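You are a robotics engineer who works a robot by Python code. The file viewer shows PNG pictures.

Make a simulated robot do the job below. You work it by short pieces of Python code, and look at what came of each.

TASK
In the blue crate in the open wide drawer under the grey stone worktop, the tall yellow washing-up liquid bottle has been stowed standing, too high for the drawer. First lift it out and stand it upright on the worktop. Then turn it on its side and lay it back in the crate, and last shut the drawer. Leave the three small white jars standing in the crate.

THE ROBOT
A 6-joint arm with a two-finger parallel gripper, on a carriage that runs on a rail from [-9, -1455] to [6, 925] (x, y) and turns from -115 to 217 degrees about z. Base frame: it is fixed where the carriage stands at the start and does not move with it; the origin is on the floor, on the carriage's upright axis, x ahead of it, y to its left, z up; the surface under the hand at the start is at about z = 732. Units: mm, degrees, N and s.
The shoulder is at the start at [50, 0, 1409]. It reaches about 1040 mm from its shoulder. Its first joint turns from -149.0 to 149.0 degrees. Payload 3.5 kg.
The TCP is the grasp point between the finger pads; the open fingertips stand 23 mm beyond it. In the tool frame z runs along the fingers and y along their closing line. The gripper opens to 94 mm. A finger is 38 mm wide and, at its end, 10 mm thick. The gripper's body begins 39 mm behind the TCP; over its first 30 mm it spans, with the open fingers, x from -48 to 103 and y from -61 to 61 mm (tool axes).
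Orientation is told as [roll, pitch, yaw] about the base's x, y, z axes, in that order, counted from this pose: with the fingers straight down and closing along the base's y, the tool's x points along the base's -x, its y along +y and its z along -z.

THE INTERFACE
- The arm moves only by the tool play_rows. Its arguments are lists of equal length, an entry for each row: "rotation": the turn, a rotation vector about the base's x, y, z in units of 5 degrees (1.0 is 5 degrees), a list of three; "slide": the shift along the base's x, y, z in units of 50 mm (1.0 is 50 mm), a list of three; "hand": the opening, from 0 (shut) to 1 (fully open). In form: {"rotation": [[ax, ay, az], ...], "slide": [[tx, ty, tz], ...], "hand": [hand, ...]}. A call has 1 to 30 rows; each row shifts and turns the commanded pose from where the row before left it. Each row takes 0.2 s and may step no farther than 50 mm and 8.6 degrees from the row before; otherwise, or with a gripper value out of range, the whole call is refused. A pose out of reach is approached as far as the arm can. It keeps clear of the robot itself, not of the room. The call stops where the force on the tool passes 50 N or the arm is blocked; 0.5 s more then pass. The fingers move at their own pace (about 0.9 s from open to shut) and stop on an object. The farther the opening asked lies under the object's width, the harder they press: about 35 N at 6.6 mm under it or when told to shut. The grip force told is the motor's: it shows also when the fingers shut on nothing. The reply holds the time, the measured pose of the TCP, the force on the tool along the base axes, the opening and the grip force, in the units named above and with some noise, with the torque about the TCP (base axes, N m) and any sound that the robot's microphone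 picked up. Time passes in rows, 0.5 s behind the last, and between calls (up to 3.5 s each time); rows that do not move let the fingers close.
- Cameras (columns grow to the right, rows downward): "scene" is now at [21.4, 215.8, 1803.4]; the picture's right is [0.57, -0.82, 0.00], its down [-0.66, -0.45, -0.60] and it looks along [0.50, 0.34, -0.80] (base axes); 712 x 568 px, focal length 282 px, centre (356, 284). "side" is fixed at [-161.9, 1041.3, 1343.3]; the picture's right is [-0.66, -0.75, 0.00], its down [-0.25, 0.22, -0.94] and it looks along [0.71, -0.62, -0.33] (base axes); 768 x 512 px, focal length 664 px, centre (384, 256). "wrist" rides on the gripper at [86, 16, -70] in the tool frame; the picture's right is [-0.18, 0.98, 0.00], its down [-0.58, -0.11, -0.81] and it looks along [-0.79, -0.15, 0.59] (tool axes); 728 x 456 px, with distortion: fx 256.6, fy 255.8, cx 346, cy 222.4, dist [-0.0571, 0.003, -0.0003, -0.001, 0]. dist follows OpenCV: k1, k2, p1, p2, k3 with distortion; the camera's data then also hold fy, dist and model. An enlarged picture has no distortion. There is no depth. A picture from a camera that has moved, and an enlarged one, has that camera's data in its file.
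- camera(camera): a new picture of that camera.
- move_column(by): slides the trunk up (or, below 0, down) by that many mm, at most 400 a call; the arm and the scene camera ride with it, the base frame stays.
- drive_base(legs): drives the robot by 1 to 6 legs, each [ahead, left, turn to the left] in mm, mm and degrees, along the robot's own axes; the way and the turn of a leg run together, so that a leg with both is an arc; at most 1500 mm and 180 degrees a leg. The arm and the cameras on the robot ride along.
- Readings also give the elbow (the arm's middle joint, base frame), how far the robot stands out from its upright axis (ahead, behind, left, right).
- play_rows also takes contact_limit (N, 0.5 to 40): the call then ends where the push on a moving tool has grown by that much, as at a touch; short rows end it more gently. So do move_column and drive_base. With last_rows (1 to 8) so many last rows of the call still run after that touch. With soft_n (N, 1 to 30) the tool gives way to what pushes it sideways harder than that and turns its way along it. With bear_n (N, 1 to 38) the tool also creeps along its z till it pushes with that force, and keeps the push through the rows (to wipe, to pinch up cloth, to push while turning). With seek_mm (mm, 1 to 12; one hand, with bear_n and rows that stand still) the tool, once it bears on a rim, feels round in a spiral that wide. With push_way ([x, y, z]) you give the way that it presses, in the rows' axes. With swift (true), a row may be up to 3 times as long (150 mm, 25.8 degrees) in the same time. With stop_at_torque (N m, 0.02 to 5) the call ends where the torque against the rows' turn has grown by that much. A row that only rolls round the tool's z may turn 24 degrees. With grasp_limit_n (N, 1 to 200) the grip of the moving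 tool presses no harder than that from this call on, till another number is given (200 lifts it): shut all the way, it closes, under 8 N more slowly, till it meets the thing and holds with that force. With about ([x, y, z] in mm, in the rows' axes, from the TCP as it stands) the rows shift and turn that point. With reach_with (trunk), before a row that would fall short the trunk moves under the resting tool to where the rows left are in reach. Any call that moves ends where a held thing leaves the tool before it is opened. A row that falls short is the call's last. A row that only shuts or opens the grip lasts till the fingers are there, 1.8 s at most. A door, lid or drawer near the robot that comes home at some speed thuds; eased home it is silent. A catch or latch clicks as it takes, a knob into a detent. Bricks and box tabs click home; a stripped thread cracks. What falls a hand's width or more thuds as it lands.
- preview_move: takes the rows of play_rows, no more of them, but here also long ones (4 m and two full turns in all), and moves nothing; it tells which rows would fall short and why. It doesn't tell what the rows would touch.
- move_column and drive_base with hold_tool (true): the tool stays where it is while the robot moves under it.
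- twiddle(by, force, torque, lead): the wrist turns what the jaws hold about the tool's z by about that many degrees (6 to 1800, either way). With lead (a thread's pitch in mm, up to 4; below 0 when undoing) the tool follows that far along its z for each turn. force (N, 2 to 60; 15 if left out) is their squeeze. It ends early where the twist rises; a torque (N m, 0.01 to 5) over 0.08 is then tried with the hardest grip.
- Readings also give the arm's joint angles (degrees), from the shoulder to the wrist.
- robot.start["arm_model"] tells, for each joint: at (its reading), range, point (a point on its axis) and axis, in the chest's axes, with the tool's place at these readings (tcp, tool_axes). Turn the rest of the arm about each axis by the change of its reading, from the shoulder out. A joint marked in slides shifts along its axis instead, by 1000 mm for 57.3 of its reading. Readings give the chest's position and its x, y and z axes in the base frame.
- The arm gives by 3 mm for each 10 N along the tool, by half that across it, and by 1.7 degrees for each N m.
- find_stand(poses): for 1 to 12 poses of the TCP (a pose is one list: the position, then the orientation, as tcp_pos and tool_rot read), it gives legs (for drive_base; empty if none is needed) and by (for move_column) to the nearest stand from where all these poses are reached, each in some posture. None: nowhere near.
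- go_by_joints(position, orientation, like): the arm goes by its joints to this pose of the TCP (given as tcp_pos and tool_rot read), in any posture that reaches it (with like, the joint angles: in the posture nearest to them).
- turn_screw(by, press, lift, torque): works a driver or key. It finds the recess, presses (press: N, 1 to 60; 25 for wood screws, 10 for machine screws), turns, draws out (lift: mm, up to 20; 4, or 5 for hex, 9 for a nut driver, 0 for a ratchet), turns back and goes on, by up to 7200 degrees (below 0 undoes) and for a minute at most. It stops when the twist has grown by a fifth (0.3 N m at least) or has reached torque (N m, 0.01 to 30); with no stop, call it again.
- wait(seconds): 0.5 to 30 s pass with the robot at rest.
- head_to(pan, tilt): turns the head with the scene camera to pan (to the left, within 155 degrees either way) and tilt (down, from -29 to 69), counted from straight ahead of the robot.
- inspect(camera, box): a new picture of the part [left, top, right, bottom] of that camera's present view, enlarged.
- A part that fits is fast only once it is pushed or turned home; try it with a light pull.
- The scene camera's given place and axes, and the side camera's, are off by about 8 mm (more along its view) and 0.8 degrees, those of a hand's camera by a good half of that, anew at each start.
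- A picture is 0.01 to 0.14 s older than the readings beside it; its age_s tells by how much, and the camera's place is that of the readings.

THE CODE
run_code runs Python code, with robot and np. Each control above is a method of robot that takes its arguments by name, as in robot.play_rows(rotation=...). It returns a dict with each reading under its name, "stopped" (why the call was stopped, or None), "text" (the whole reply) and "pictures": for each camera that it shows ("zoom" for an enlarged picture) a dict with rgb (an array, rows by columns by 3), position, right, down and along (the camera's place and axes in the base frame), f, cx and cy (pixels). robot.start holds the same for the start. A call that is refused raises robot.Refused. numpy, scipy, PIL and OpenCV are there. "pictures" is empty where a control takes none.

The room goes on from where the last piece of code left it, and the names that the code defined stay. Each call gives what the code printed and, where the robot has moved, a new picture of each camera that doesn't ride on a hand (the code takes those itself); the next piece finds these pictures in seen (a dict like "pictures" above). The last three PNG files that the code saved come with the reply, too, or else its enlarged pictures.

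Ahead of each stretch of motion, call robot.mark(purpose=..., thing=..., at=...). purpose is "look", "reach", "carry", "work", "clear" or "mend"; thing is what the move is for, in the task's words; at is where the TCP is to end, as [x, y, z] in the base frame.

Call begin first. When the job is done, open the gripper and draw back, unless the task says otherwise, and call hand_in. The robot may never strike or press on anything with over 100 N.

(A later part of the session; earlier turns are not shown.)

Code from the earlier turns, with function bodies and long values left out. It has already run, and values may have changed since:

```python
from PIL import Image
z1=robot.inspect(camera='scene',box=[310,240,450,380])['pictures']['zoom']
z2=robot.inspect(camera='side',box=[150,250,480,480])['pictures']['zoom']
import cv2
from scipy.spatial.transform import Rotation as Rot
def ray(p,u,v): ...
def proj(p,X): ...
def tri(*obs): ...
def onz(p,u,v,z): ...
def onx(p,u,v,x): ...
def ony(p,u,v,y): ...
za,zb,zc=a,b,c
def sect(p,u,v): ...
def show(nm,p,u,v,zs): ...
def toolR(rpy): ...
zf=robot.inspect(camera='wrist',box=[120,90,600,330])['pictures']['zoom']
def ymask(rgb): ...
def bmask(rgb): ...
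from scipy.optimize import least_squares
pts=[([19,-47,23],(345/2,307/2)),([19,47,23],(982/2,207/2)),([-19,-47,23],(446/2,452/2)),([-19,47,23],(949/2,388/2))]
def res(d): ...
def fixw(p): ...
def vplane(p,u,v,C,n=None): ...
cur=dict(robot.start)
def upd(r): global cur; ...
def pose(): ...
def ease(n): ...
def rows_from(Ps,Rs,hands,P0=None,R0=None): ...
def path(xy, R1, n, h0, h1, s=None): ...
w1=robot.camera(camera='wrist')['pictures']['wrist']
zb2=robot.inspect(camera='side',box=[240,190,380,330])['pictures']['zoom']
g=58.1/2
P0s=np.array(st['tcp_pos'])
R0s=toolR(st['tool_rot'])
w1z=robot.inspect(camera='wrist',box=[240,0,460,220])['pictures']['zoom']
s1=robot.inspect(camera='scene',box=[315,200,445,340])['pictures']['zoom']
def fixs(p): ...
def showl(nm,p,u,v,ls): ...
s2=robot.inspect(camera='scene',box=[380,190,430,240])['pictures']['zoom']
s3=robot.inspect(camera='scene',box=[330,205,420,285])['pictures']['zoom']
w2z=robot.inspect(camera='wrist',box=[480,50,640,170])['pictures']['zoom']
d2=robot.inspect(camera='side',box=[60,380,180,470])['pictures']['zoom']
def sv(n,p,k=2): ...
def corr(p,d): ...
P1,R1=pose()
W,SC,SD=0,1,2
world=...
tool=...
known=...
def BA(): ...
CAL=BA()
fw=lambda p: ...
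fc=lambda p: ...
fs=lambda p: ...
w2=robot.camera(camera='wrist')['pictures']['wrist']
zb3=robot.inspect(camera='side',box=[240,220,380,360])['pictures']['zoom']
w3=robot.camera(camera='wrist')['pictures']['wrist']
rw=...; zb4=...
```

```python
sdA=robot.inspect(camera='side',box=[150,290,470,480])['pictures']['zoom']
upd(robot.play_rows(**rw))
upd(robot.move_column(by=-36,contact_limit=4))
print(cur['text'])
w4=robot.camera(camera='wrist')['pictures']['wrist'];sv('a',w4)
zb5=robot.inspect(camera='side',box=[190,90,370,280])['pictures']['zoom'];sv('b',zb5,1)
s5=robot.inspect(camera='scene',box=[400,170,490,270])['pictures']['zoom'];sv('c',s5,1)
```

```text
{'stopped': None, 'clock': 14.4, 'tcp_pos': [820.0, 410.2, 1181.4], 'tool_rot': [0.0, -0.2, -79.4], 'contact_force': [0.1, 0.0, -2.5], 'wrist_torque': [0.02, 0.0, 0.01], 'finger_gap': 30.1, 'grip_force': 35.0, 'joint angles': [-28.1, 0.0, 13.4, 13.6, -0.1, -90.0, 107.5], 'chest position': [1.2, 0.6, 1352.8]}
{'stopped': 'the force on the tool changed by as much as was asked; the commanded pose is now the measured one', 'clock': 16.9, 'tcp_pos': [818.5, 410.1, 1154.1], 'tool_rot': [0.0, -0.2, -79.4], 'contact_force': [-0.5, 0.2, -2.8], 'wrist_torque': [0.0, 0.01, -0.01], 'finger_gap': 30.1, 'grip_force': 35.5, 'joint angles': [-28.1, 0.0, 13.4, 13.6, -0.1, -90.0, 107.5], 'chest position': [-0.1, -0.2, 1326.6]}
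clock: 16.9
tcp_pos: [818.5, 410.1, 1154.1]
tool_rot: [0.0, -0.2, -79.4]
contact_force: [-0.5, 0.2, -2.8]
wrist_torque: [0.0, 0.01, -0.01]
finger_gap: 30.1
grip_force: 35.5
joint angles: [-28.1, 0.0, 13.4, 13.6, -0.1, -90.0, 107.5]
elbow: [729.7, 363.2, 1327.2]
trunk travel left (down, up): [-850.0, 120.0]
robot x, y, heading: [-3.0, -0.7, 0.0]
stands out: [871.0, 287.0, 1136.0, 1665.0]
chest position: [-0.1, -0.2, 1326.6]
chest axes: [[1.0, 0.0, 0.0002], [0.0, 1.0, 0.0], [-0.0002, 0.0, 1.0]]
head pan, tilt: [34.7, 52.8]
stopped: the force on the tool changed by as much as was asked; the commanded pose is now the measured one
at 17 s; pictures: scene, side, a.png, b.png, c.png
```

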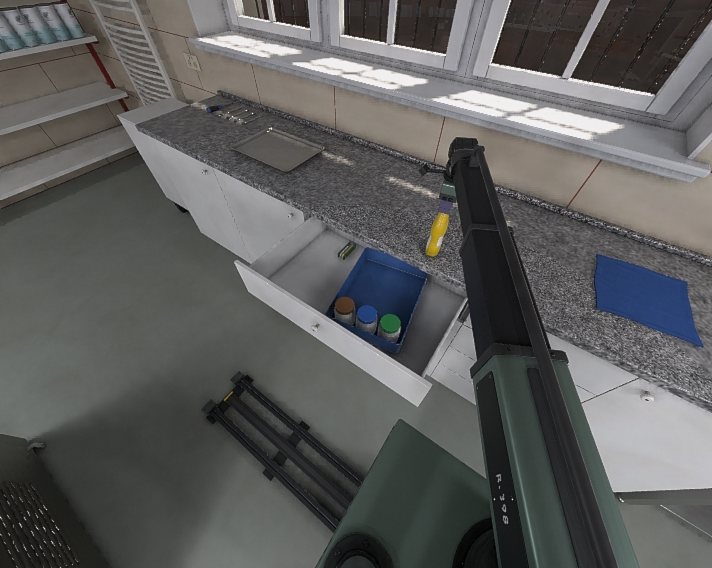

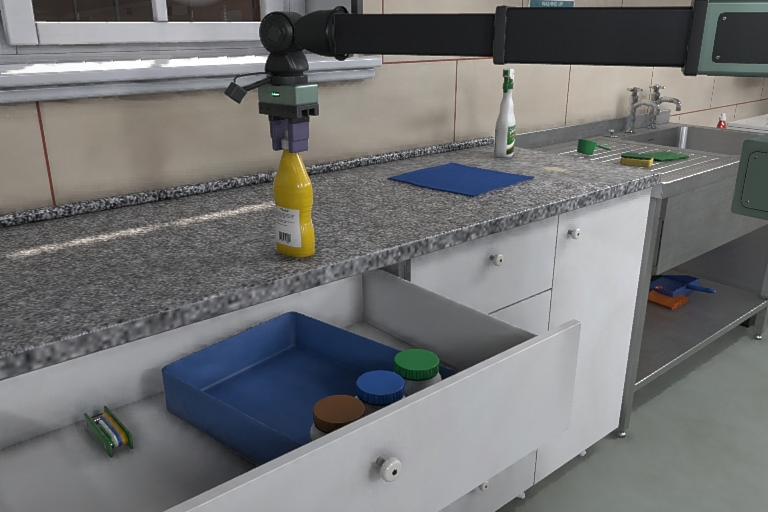

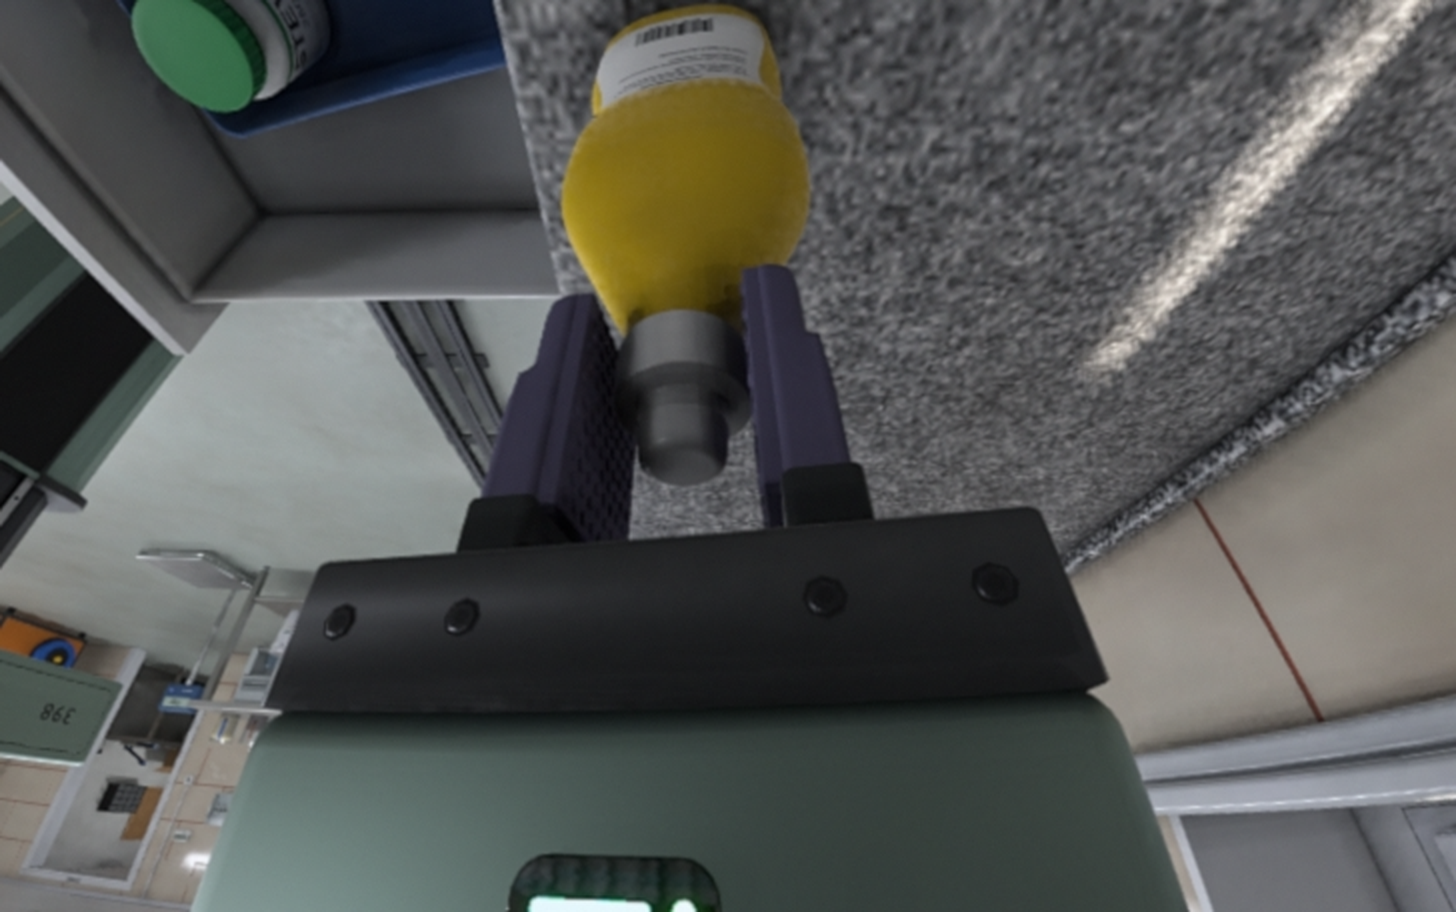

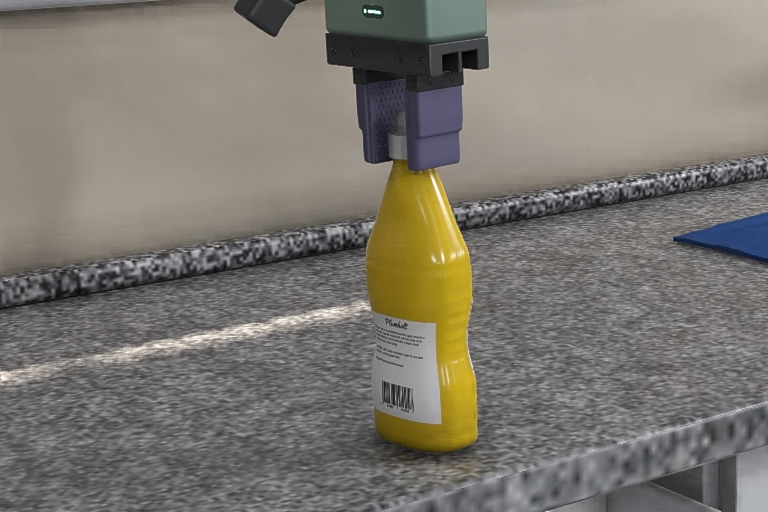

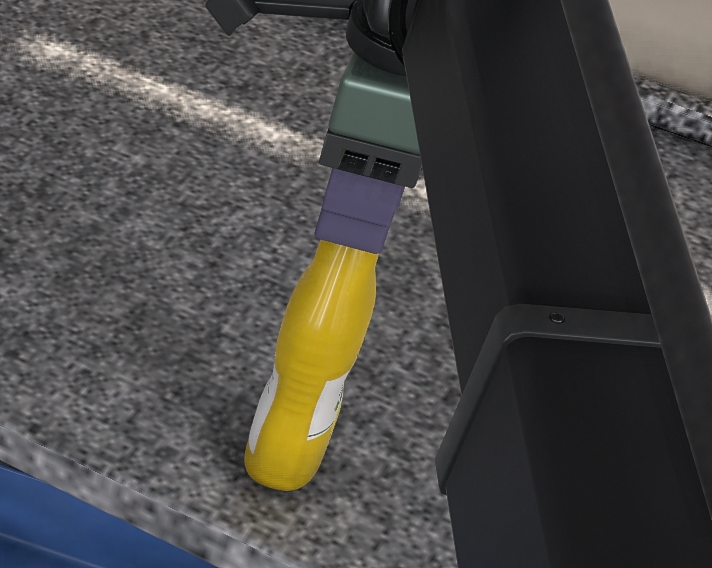

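```python
P5,R5=pose()
def outline(p,seed,roi):
    rgb=p['rgb'];h=cv2.cvtColor(rgb,cv2.COLOR_RGB2HSV).astype(int)
    m=((h[...,0]>17)&(h[...,0]<35)&(h[...,1]>110)&(h[...,2]>35)).astype(np.uint8)
    m=cv2.morphologyEx(m,cv2.MORPH_OPEN,np.ones((3,3),np.uint8))
    n,lab=cv2.connectedComponents(m);m=(lab==lab[seed[1],seed[0]]).astype(np.uint8)
    return m
# side views: silhouette rows -> lateral extents against height
for nm,p,C,seed in (('zb4',fs(zb4),np.array([686,482.5]),(310,270)),('zb5',fs(zb5),np.array([819.2,410.1]),(440,290))):
    m=outline(p,seed,None);rows=np.where(m.any(1))[0]
    print(nm)
    for v in range(rows[0]+8,rows[-1],12):
        us=np.where(m[v])[0];A=vplane(p,us[0]-.5,v,C);B=vplane(p,us[-1]+.5,v,C)
        zb_=964.6 if nm=='zb4' else 938
        print(v,'L',round(A[0],1),round(A[1]-zb_),'R',round(B[0],1),round(B[1]-zb_))
C=np.array([819.2,410.1]);p=fc(s5);m=outline(p,(320,340),None);rows=np.where(m.any(1))[0]
for v in range(rows[0]+15,rows[-1],12):
    us=np.where(m[v])[0];A=vplane(p,us[0]-.5,v,C);B=vplane(p,us[-1]+.5,v,C);print(v,A-[0,938],B-[0,938])
print(np.degrees(np.arctan2(*(C-p['position'][:2])[::-1])))
print('label',tri((fc(s5),250,455),(fs(zb5),440,424)),tri((fc(s5),277,372),(fs(zb5),436,323)))
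```

```text
zb4
144 L -3.9 191 R -13.0 191
156 L 16.7 183 R -16.0 183
168 L 19.7 176 R -19.0 175
180 L 22.7 168 R -22.0 166
192 L 25.1 160 R -25.6 158
204 L 27.5 152 R -28.7 150
216 L 31.2 144 R -31.7 142
228 L 33.6 136 R -33.5 133
240 L 35.3 127 R -34.6 125
252 L 36.4 119 R -34.3 117
264 L 36.2 111 R -34.0 108
276 L 36.7 103 R -33.1 100
288 L 34.5 94 R -22.0 92
300 L 32.9 86 R 12.8 85
312 L 31.3 77 R 12.5 76
324 L 31.8 69 R 12.2 68
336 L 32.9 60 R 12.6 59
348 L 34.7 52 R 13.0 51
360 L 36.5 43 R 13.4 42
372 L 36.3 34 R 13.8 33
384 L 36.7 26 R -34.1 22
396 L 36.5 17 R -33.8 13
408 L 36.3 8 R -27.9 5
420 L 32.6 -1 R -8.8 -3
zb5
168 L 13.4 190 R 3.1 189
180 L 16.3 182 R -17.3 181
192 L 19.3 174 R -20.2 173
204 L 21.7 166 R -23.1 165
216 L 24.0 158 R -24.8 157
228 L 27.7 151 R -29.0 149
240 L 30.1 143 R -31.4 141
252 L 32.5 135 R -33.7 132
264 L 33.6 127 R -35.4 124
276 L 33.4 118 R -35.7 116
288 L 33.2 110 R -35.4 108
300 L 32.3 102 R -35.1 99
312 L 28.2 94 R -33.5 91
324 L -10.5 84 R -31.8 83
336 L -10.1 75 R -30.2 75
348 L -9.8 67 R -30.5 66
360 L -10.1 59 R -31.6 58
372 L -11.1 50 R -34.0 49
384 L -11.4 42 R -36.4 40
396 L -11.0 33 R -36.1 32
408 L -11.3 24 R -35.8 23
420 L 32.9 18 R -36.1 15
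432 L 32.0 9 R -35.1 6
444 L 19.0 0 R -30.7 -3
255 [ 17.  163.4] [-17.9 173.8]
267 [ 18.4 154. ] [-18.5 165.2]
279 [ 21.5 143.9] [-20.7 156.9]
291 [ 22.9 134.2] [-23.6 148.6]
303 [ 23.8 124.4] [-24.7 139.8]
315 [ 24.1 114.8] [-25.4 130.6]
327 [ 24.4 105. ] [-26.  121.4]
339 [24.2 95.2] [-25.5 111.5]
351 [23.3 85.4] [-25.6 101.8]
363 [21.8 75.8] [-25.1  91.7]
375 [17.2 67. ] [-21.1  80.2]
387 [16.2 56.9] [-12.2  66.8]
399 [15.9 46.4] [-11.   55.8]
411 [16.8 35.2] [-10.9  45.2]
423 [17.7 23.9] [-11.5  34.5]
435 [18.6 12.4] [-26.2  28.9]
447 [25.3 -1.5] [-25.6  17.6]
459 [ 23.7 -12.5] [-25.7   6.3]
471 [ 20.1 -22.9] [-25.2  -5.4]
483 [ 10.  -30.9] [-22.1 -18.3]
13.228135026468406
label (array([782.1, 421.5, 963. ]), array([0.5, 0.5])) (array([ 785. ,  420.3, 1032.5]), array([0.8, 0.8]))
at 17 s; pictures: none, as the robot has not moved
```

```python
C=np.array([818.8,409.5]);psi=np.radians(100.6);dr=np.array([np.cos(psi),np.sin(psi),0])
Rside=np.array([[0,0,1.],np.cross(dr,[0,0,1.]),dr]).T
pre=C-70*dr[:2]
rw=path(pre,Rside,18,1,1)
rw={'rotation':[[0,0,0]]+rw['rotation'],'slide':[[0,0,0]]+rw['slide'],'hand':[1]+rw['hand']}
pv=robot.preview_move(**rw)['text'];print(pv)
if pv.startswith('every'):
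    robot.mark(purpose='clear',thing='yellow washing-up liquid bottle',at=[pre[0],pre[1],1326])
    upd(robot.play_rows(**rw))
    zb6=robot.inspect(camera='side',box=[190,90,370,280])['pictures']['zoom'];sv('b',zb6,1)
    w5=robot.camera(camera='wrist')['pictures']['wrist'];sv('a',w5)
```

```text
every row is in reach
{'stopped': None, 'clock': 22.2, 'tcp_pos': [831.7, 340.8, 1326.2], 'tool_rot': [-166.5, 89.8, 114.4], 'contact_force': [0.5, -0.2, -0.5], 'wrist_torque': [0.0, -0.01, -0.02], 'finger_gap': 94.1, 'grip_force': 0.2, 'joint angles': [-11.9, 0.0, 12.3, 12.5, 90.2, -88.9, 90.0], 'chest position': [0.3, -0.5, 1324.9]}
at 22 s; pictures: scene, side, b.png, a.png
```

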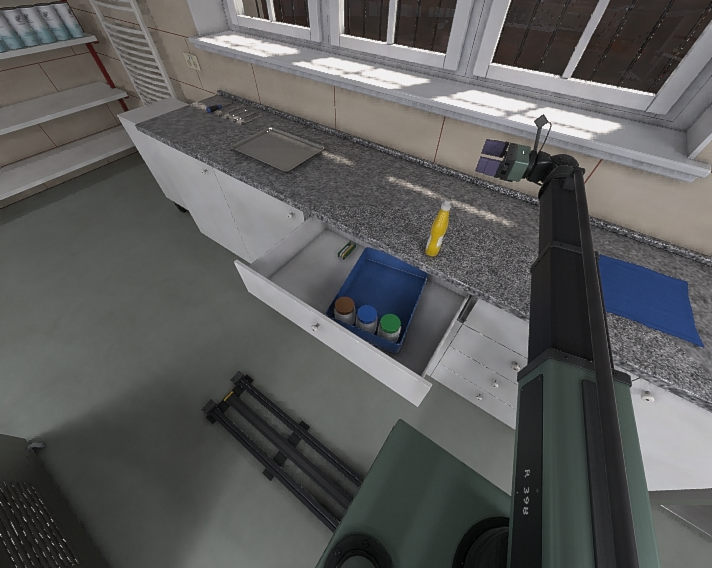

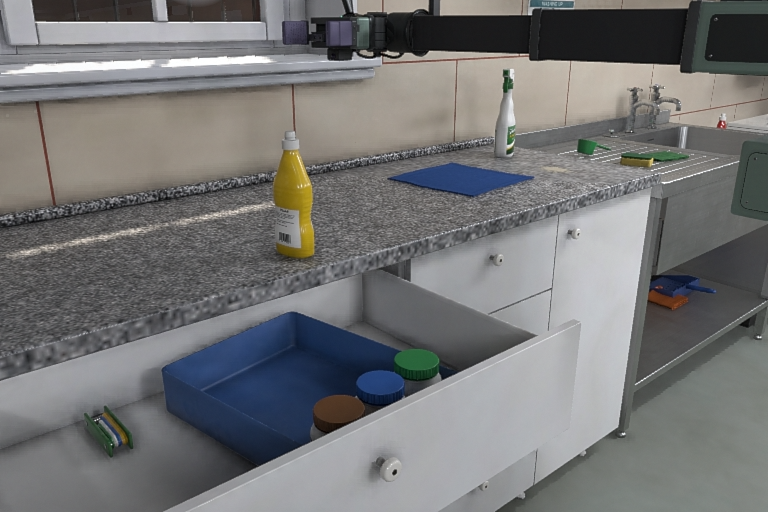

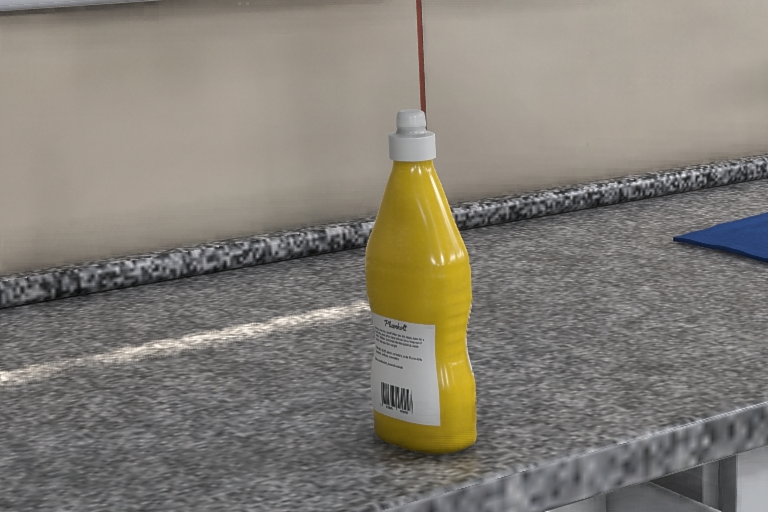

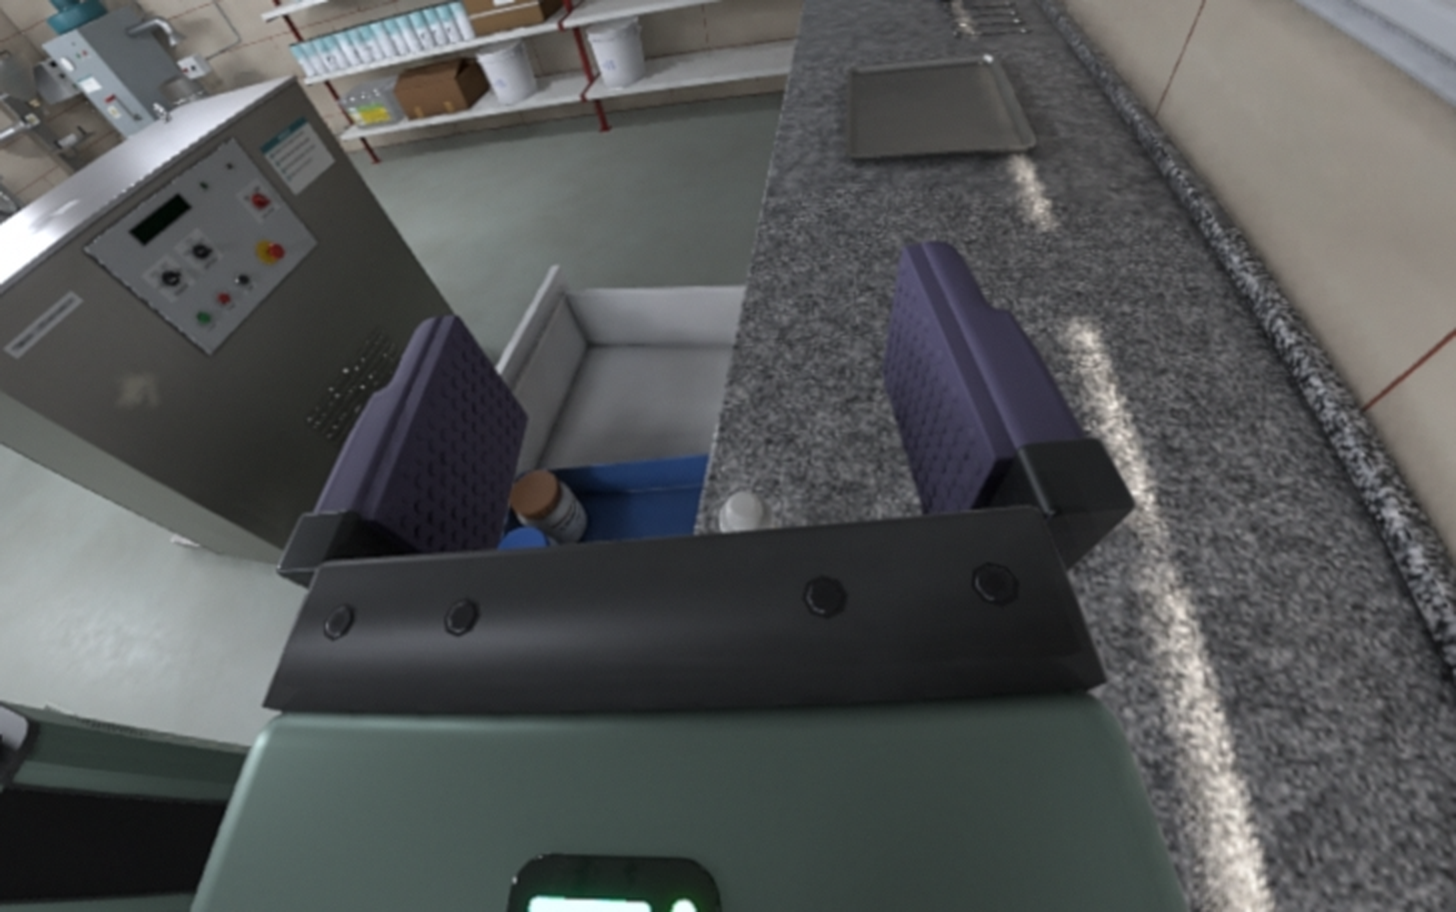

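```python
s6=robot.inspect(camera='scene',box=[400,185,480,265])['pictures']['zoom']
print('cap',tri((fs(zb6),411,113),(fw(w5),371,255)))
gp=C-14.5*dr[:2]
robot.mark(purpose='reach',thing='yellow washing-up liquid bottle',at=[gp[0],gp[1],1013])
upd(robot.move_column(by=1013-1326.0))
w6=robot.camera(camera='wrist')['pictures']['wrist'];sv('a',w6)
zb7=robot.inspect(camera='side',box=[240,120,450,280])['pictures']['zoom'];sv('b',zb7,1)
s7=robot.inspect(camera='scene',box=[420,110,560,230])['pictures']['zoom'];sv('c',s7,1)
```

```text
cap (array([ 818.3,  408.5, 1162.6]), array([1., 1.]))
{'stopped': None, 'clock': 26.1, 'tcp_pos': [831.7, 339.8, 1012.3], 'tool_rot': [-151.3, 89.9, 129.6], 'contact_force': [-0.1, 1.1, -0.1], 'wrist_torque': [0.0, -0.01, 0.02], 'finger_gap': 94.1, 'grip_force': 0.1, 'joint angles': [-11.9, 0.0, 12.3, 12.5, 90.1, -88.9, 90.0], 'chest position': [1.2, 0.1, 1012.2]}
at 26 s; pictures: scene, side, a.png, b.png, c.png
```

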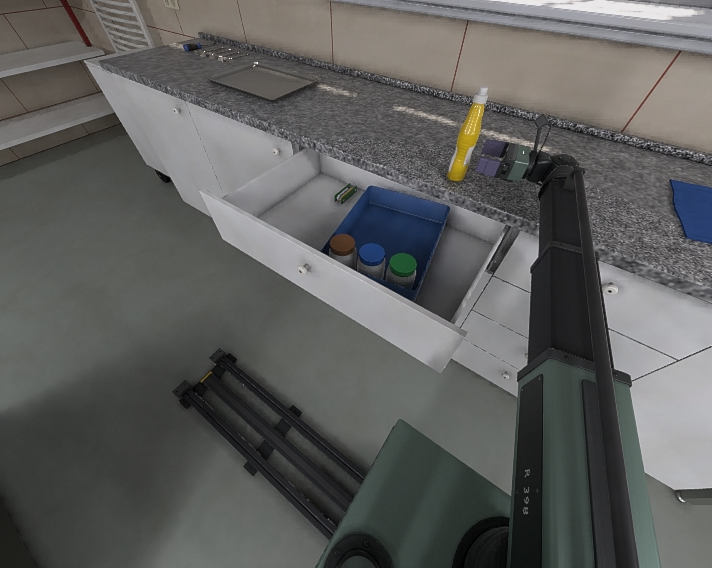

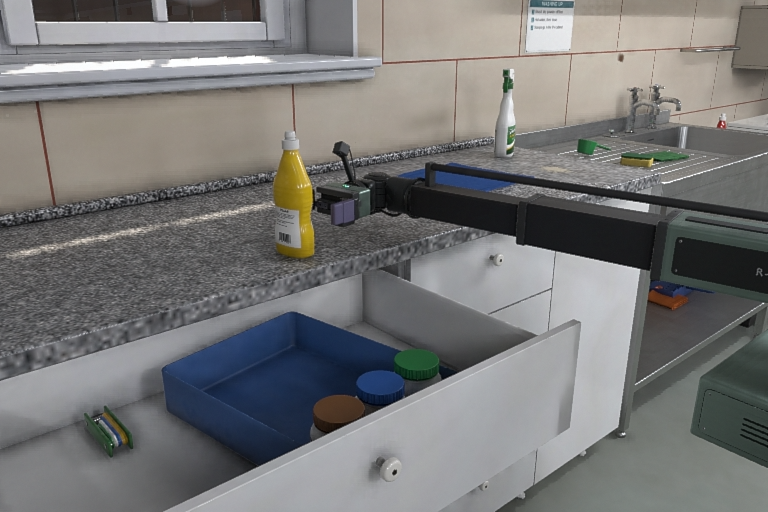

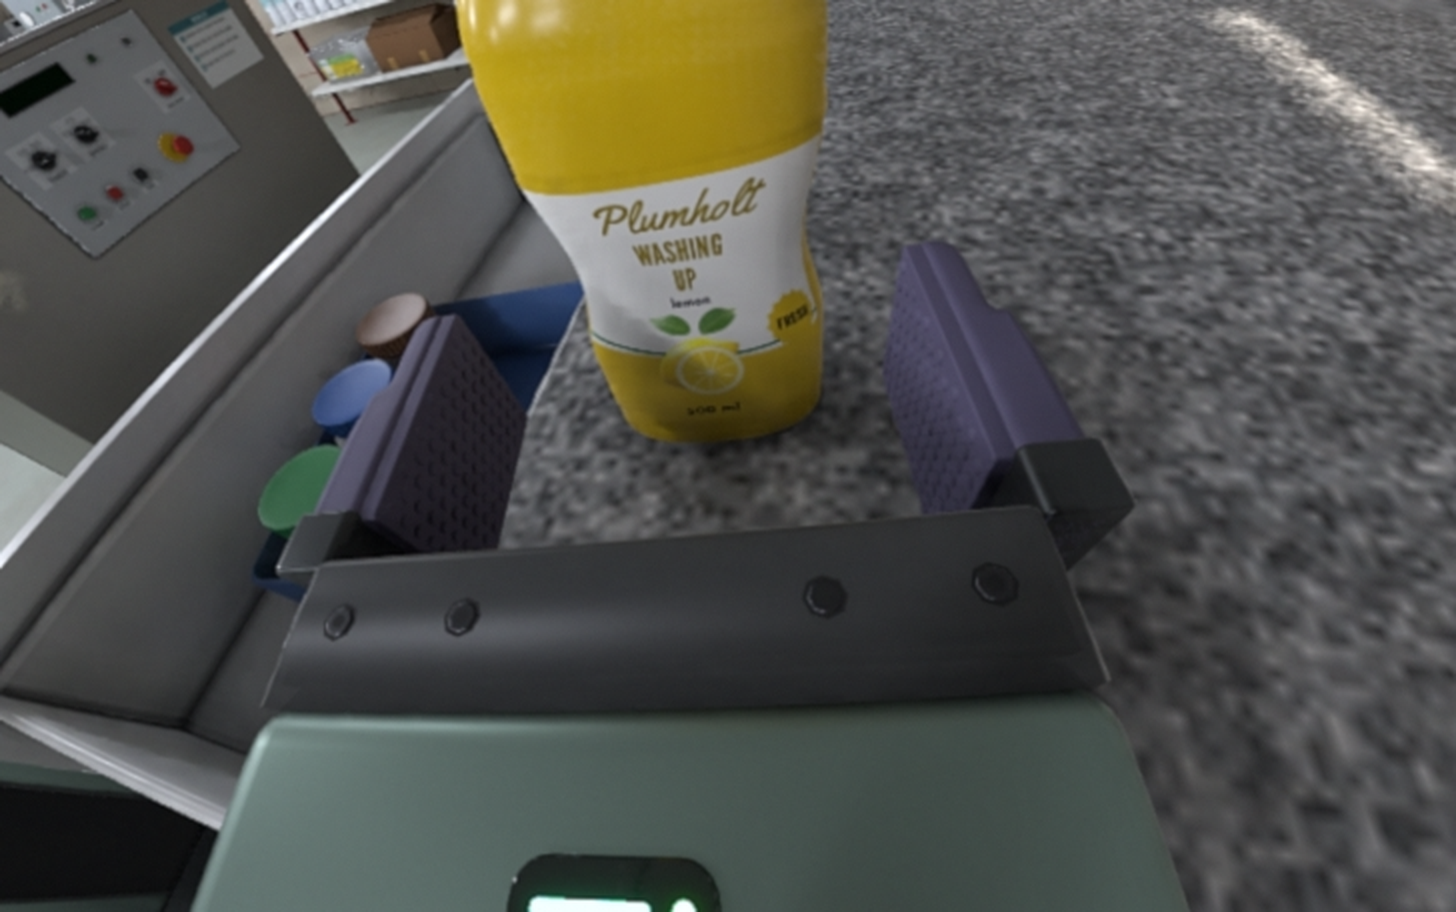

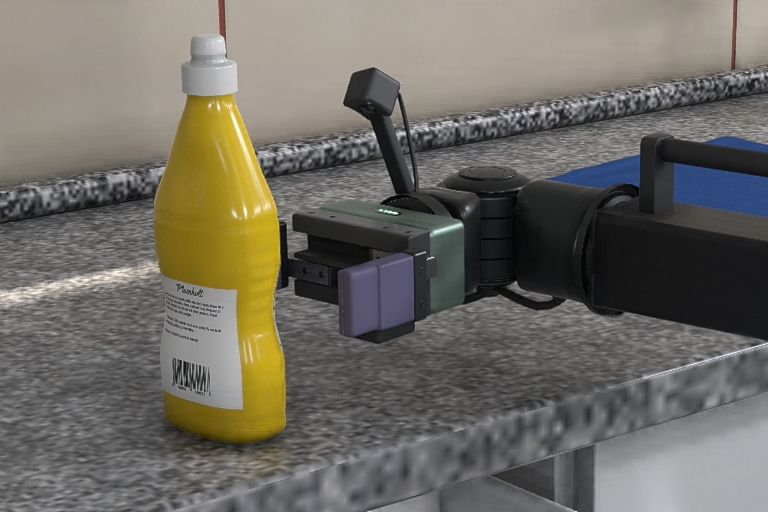

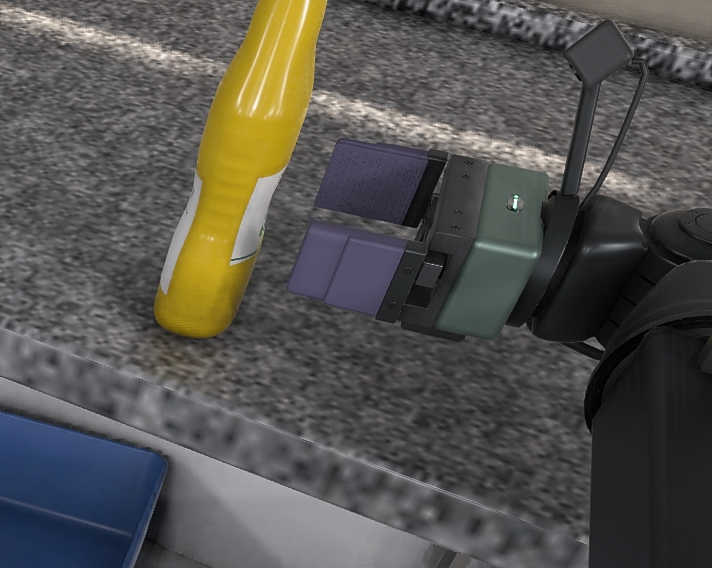

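```python
prof=np.array([[0,36,21],[4,39,24],[10,40,24.7],[42,40,24.7],[52,38.5,23.8],[62,36,22.3],[75,34.6,21.4],[88,36.5,22.6],[100,39.3,24.3],[110,40,24.7],[126,40,24.7],[136,37.5,23.8],[150,31,21.5],[166,23.5,18],[182,16.5,15],[195,12.5,12.5],[196,15,15],[211,15,15],[212,9.4,9.4],[225,9,9]])
def bpts(n=2.6):
    zs=np.linspace(0,225,114);t=np.linspace(0,2*np.pi,72,endpoint=False);o=[]
    for z in zs:
        a=np.interp(z,prof[:,0],prof[:,1]);b=np.interp(z,prof[:,0],prof[:,2]);k=np.interp(z,[126,195],[n,2])
        o.append(np.c_[a*np.sign(np.cos(t))*abs(np.cos(t))**(2/k),b*np.sign(np.sin(t))*abs(np.sin(t))**(2/k),np.full(72,z)])
    return np.array(o)
BP=bpts()
def projN(p,X):
    d=X-p['position'];z=d@p['along'];x=d@p['right']/z;y=d@p['down']/z
    if 'model' in p:
        k1,k2,p1,p2,k3=p['dist'];r2=x*x+y*y;s=1+k1*r2+k2*r2*r2
        x,y=x*s+2*p1*x*y+p2*(r2+2*x*x),y*s+p1*(r2+2*y*y)+2*p2*x*y
    return np.stack([p['cx']+p['f']*x,p['cy']+p.get('fy',p['f'])*y],-1)
def overlay(p,O,M,k=2,zmax=225,fing=None):
    im=cv2.resize(p['rgb'],None,fx=k,fy=k,interpolation=cv2.INTER_CUBIC);m=np.zeros(im.shape[:2],np.uint8)
    B=BP[BP[:,0,2]<=zmax];U=(projN(p,B@M.T+O)+.5)*k-.5
    for i in range(len(U)-1):
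        cv2.fillConvexPoly(m,cv2.convexHull(np.round(np.vstack([U[i],U[i+1]])).astype(np.int32)),1)
    cs,_=cv2.findContours(m,cv2.RETR_EXTERNAL,cv2.CHAIN_APPROX_NONE);cv2.drawContours(im,cs,-1,(255,0,0),1)
    if fing:
        P_,R_=pose();g=cur['finger_gap']/2
        for x in (-19,19):
            for y in (-g-10,-g,g,g+10):
                u=(proj(p,P_+R_@[x,y,23])+.5)*k-.5;cv2.circle(im,tuple(np.round(u).astype(int).tolist()),2,(0,255,0),-1)
    return im
M=np.array([np.cross(dr,[0,0,1.]),dr,[0,0,1.]]).T;O=np.array([818.8,409.5,938])
Image.fromarray(overlay(fw(w6),O,M,2,150,1)).save('a.png')
Image.fromarray(overlay(fs(zb7),O,M,2,225,1)).save('b.png')
Image.fromarray(overlay(fc(s7),O,M,2,225,1)).save('c.png')
```

```text
at 26 s; pictures: a.png, b.png, c.png
```

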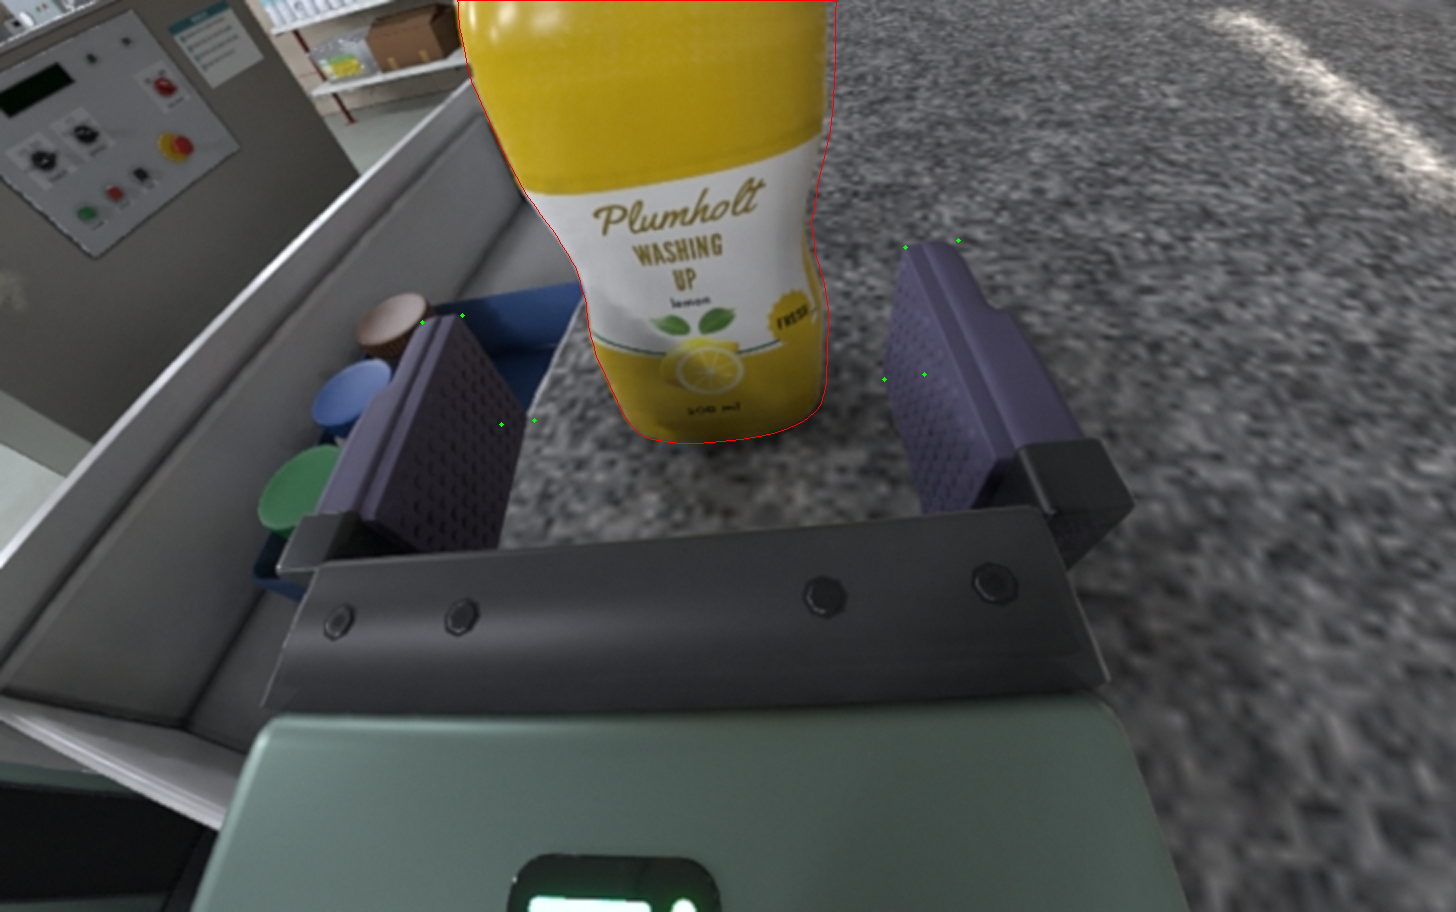

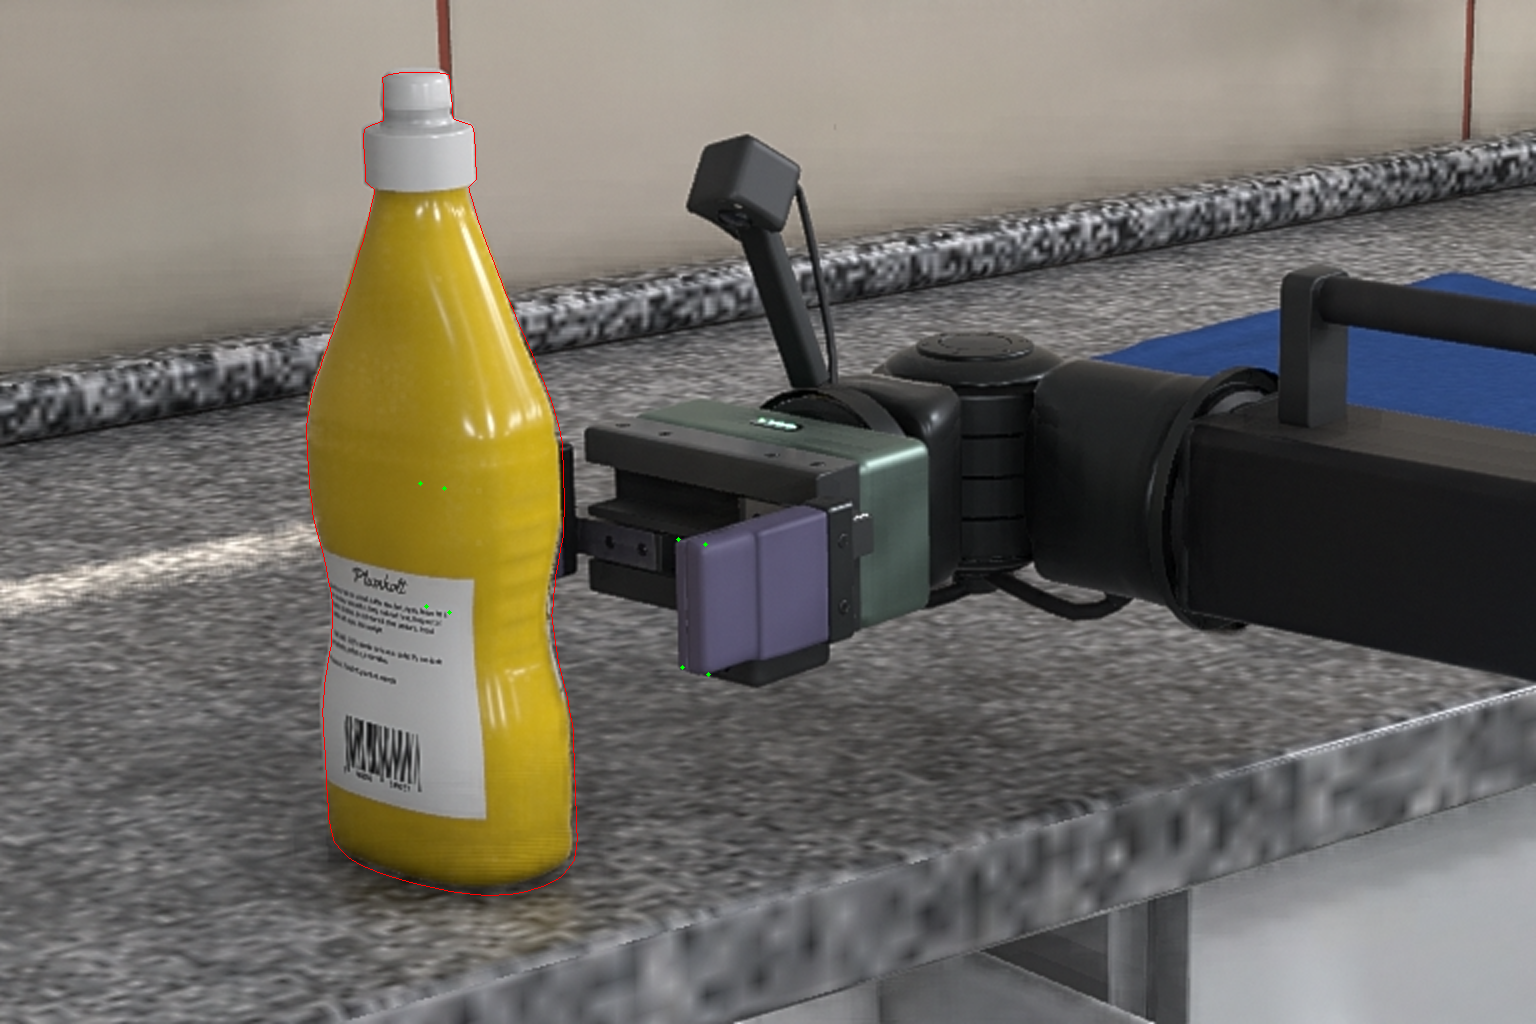

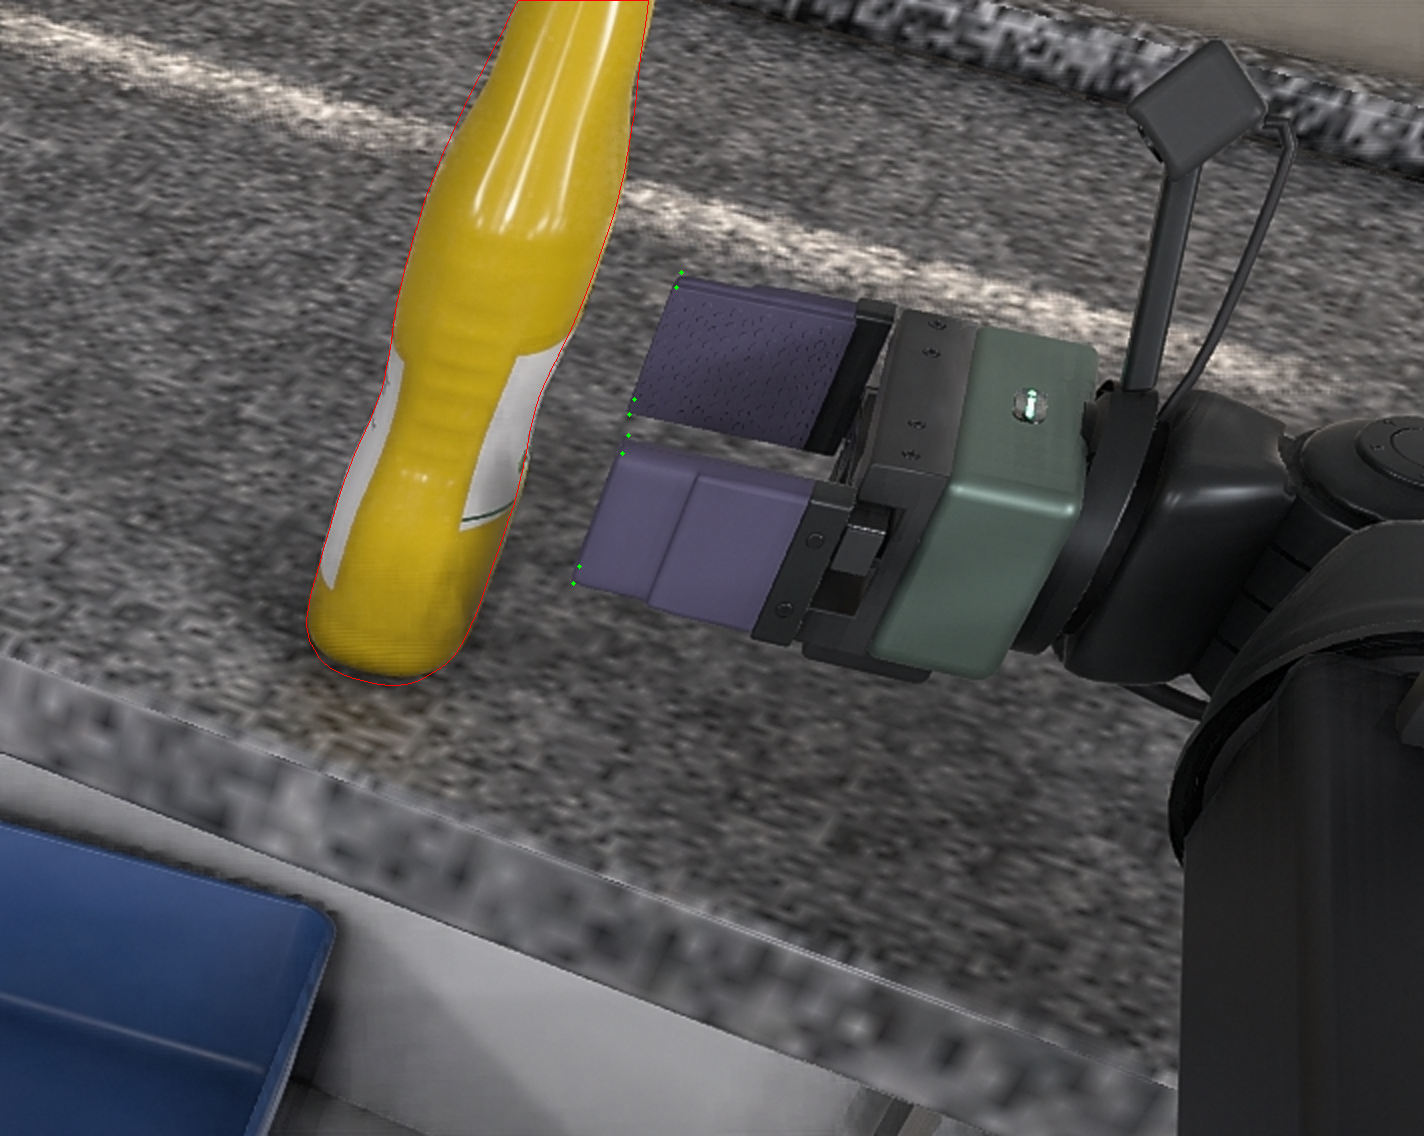

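```python
s8=robot.inspect(camera='scene',box=[420,300,490,380])['pictures']['zoom'];sv('a',s8,1)
s9=robot.inspect(camera='scene',box=[310,175,470,310])['pictures']['zoom'];sv('b',s9,2)
d9=robot.inspect(camera='side',box=[500,190,720,350])['pictures']['zoom'];sv('c',d9,2)
```

```text
at 26 s; pictures: a.png, b.png, c.png
```

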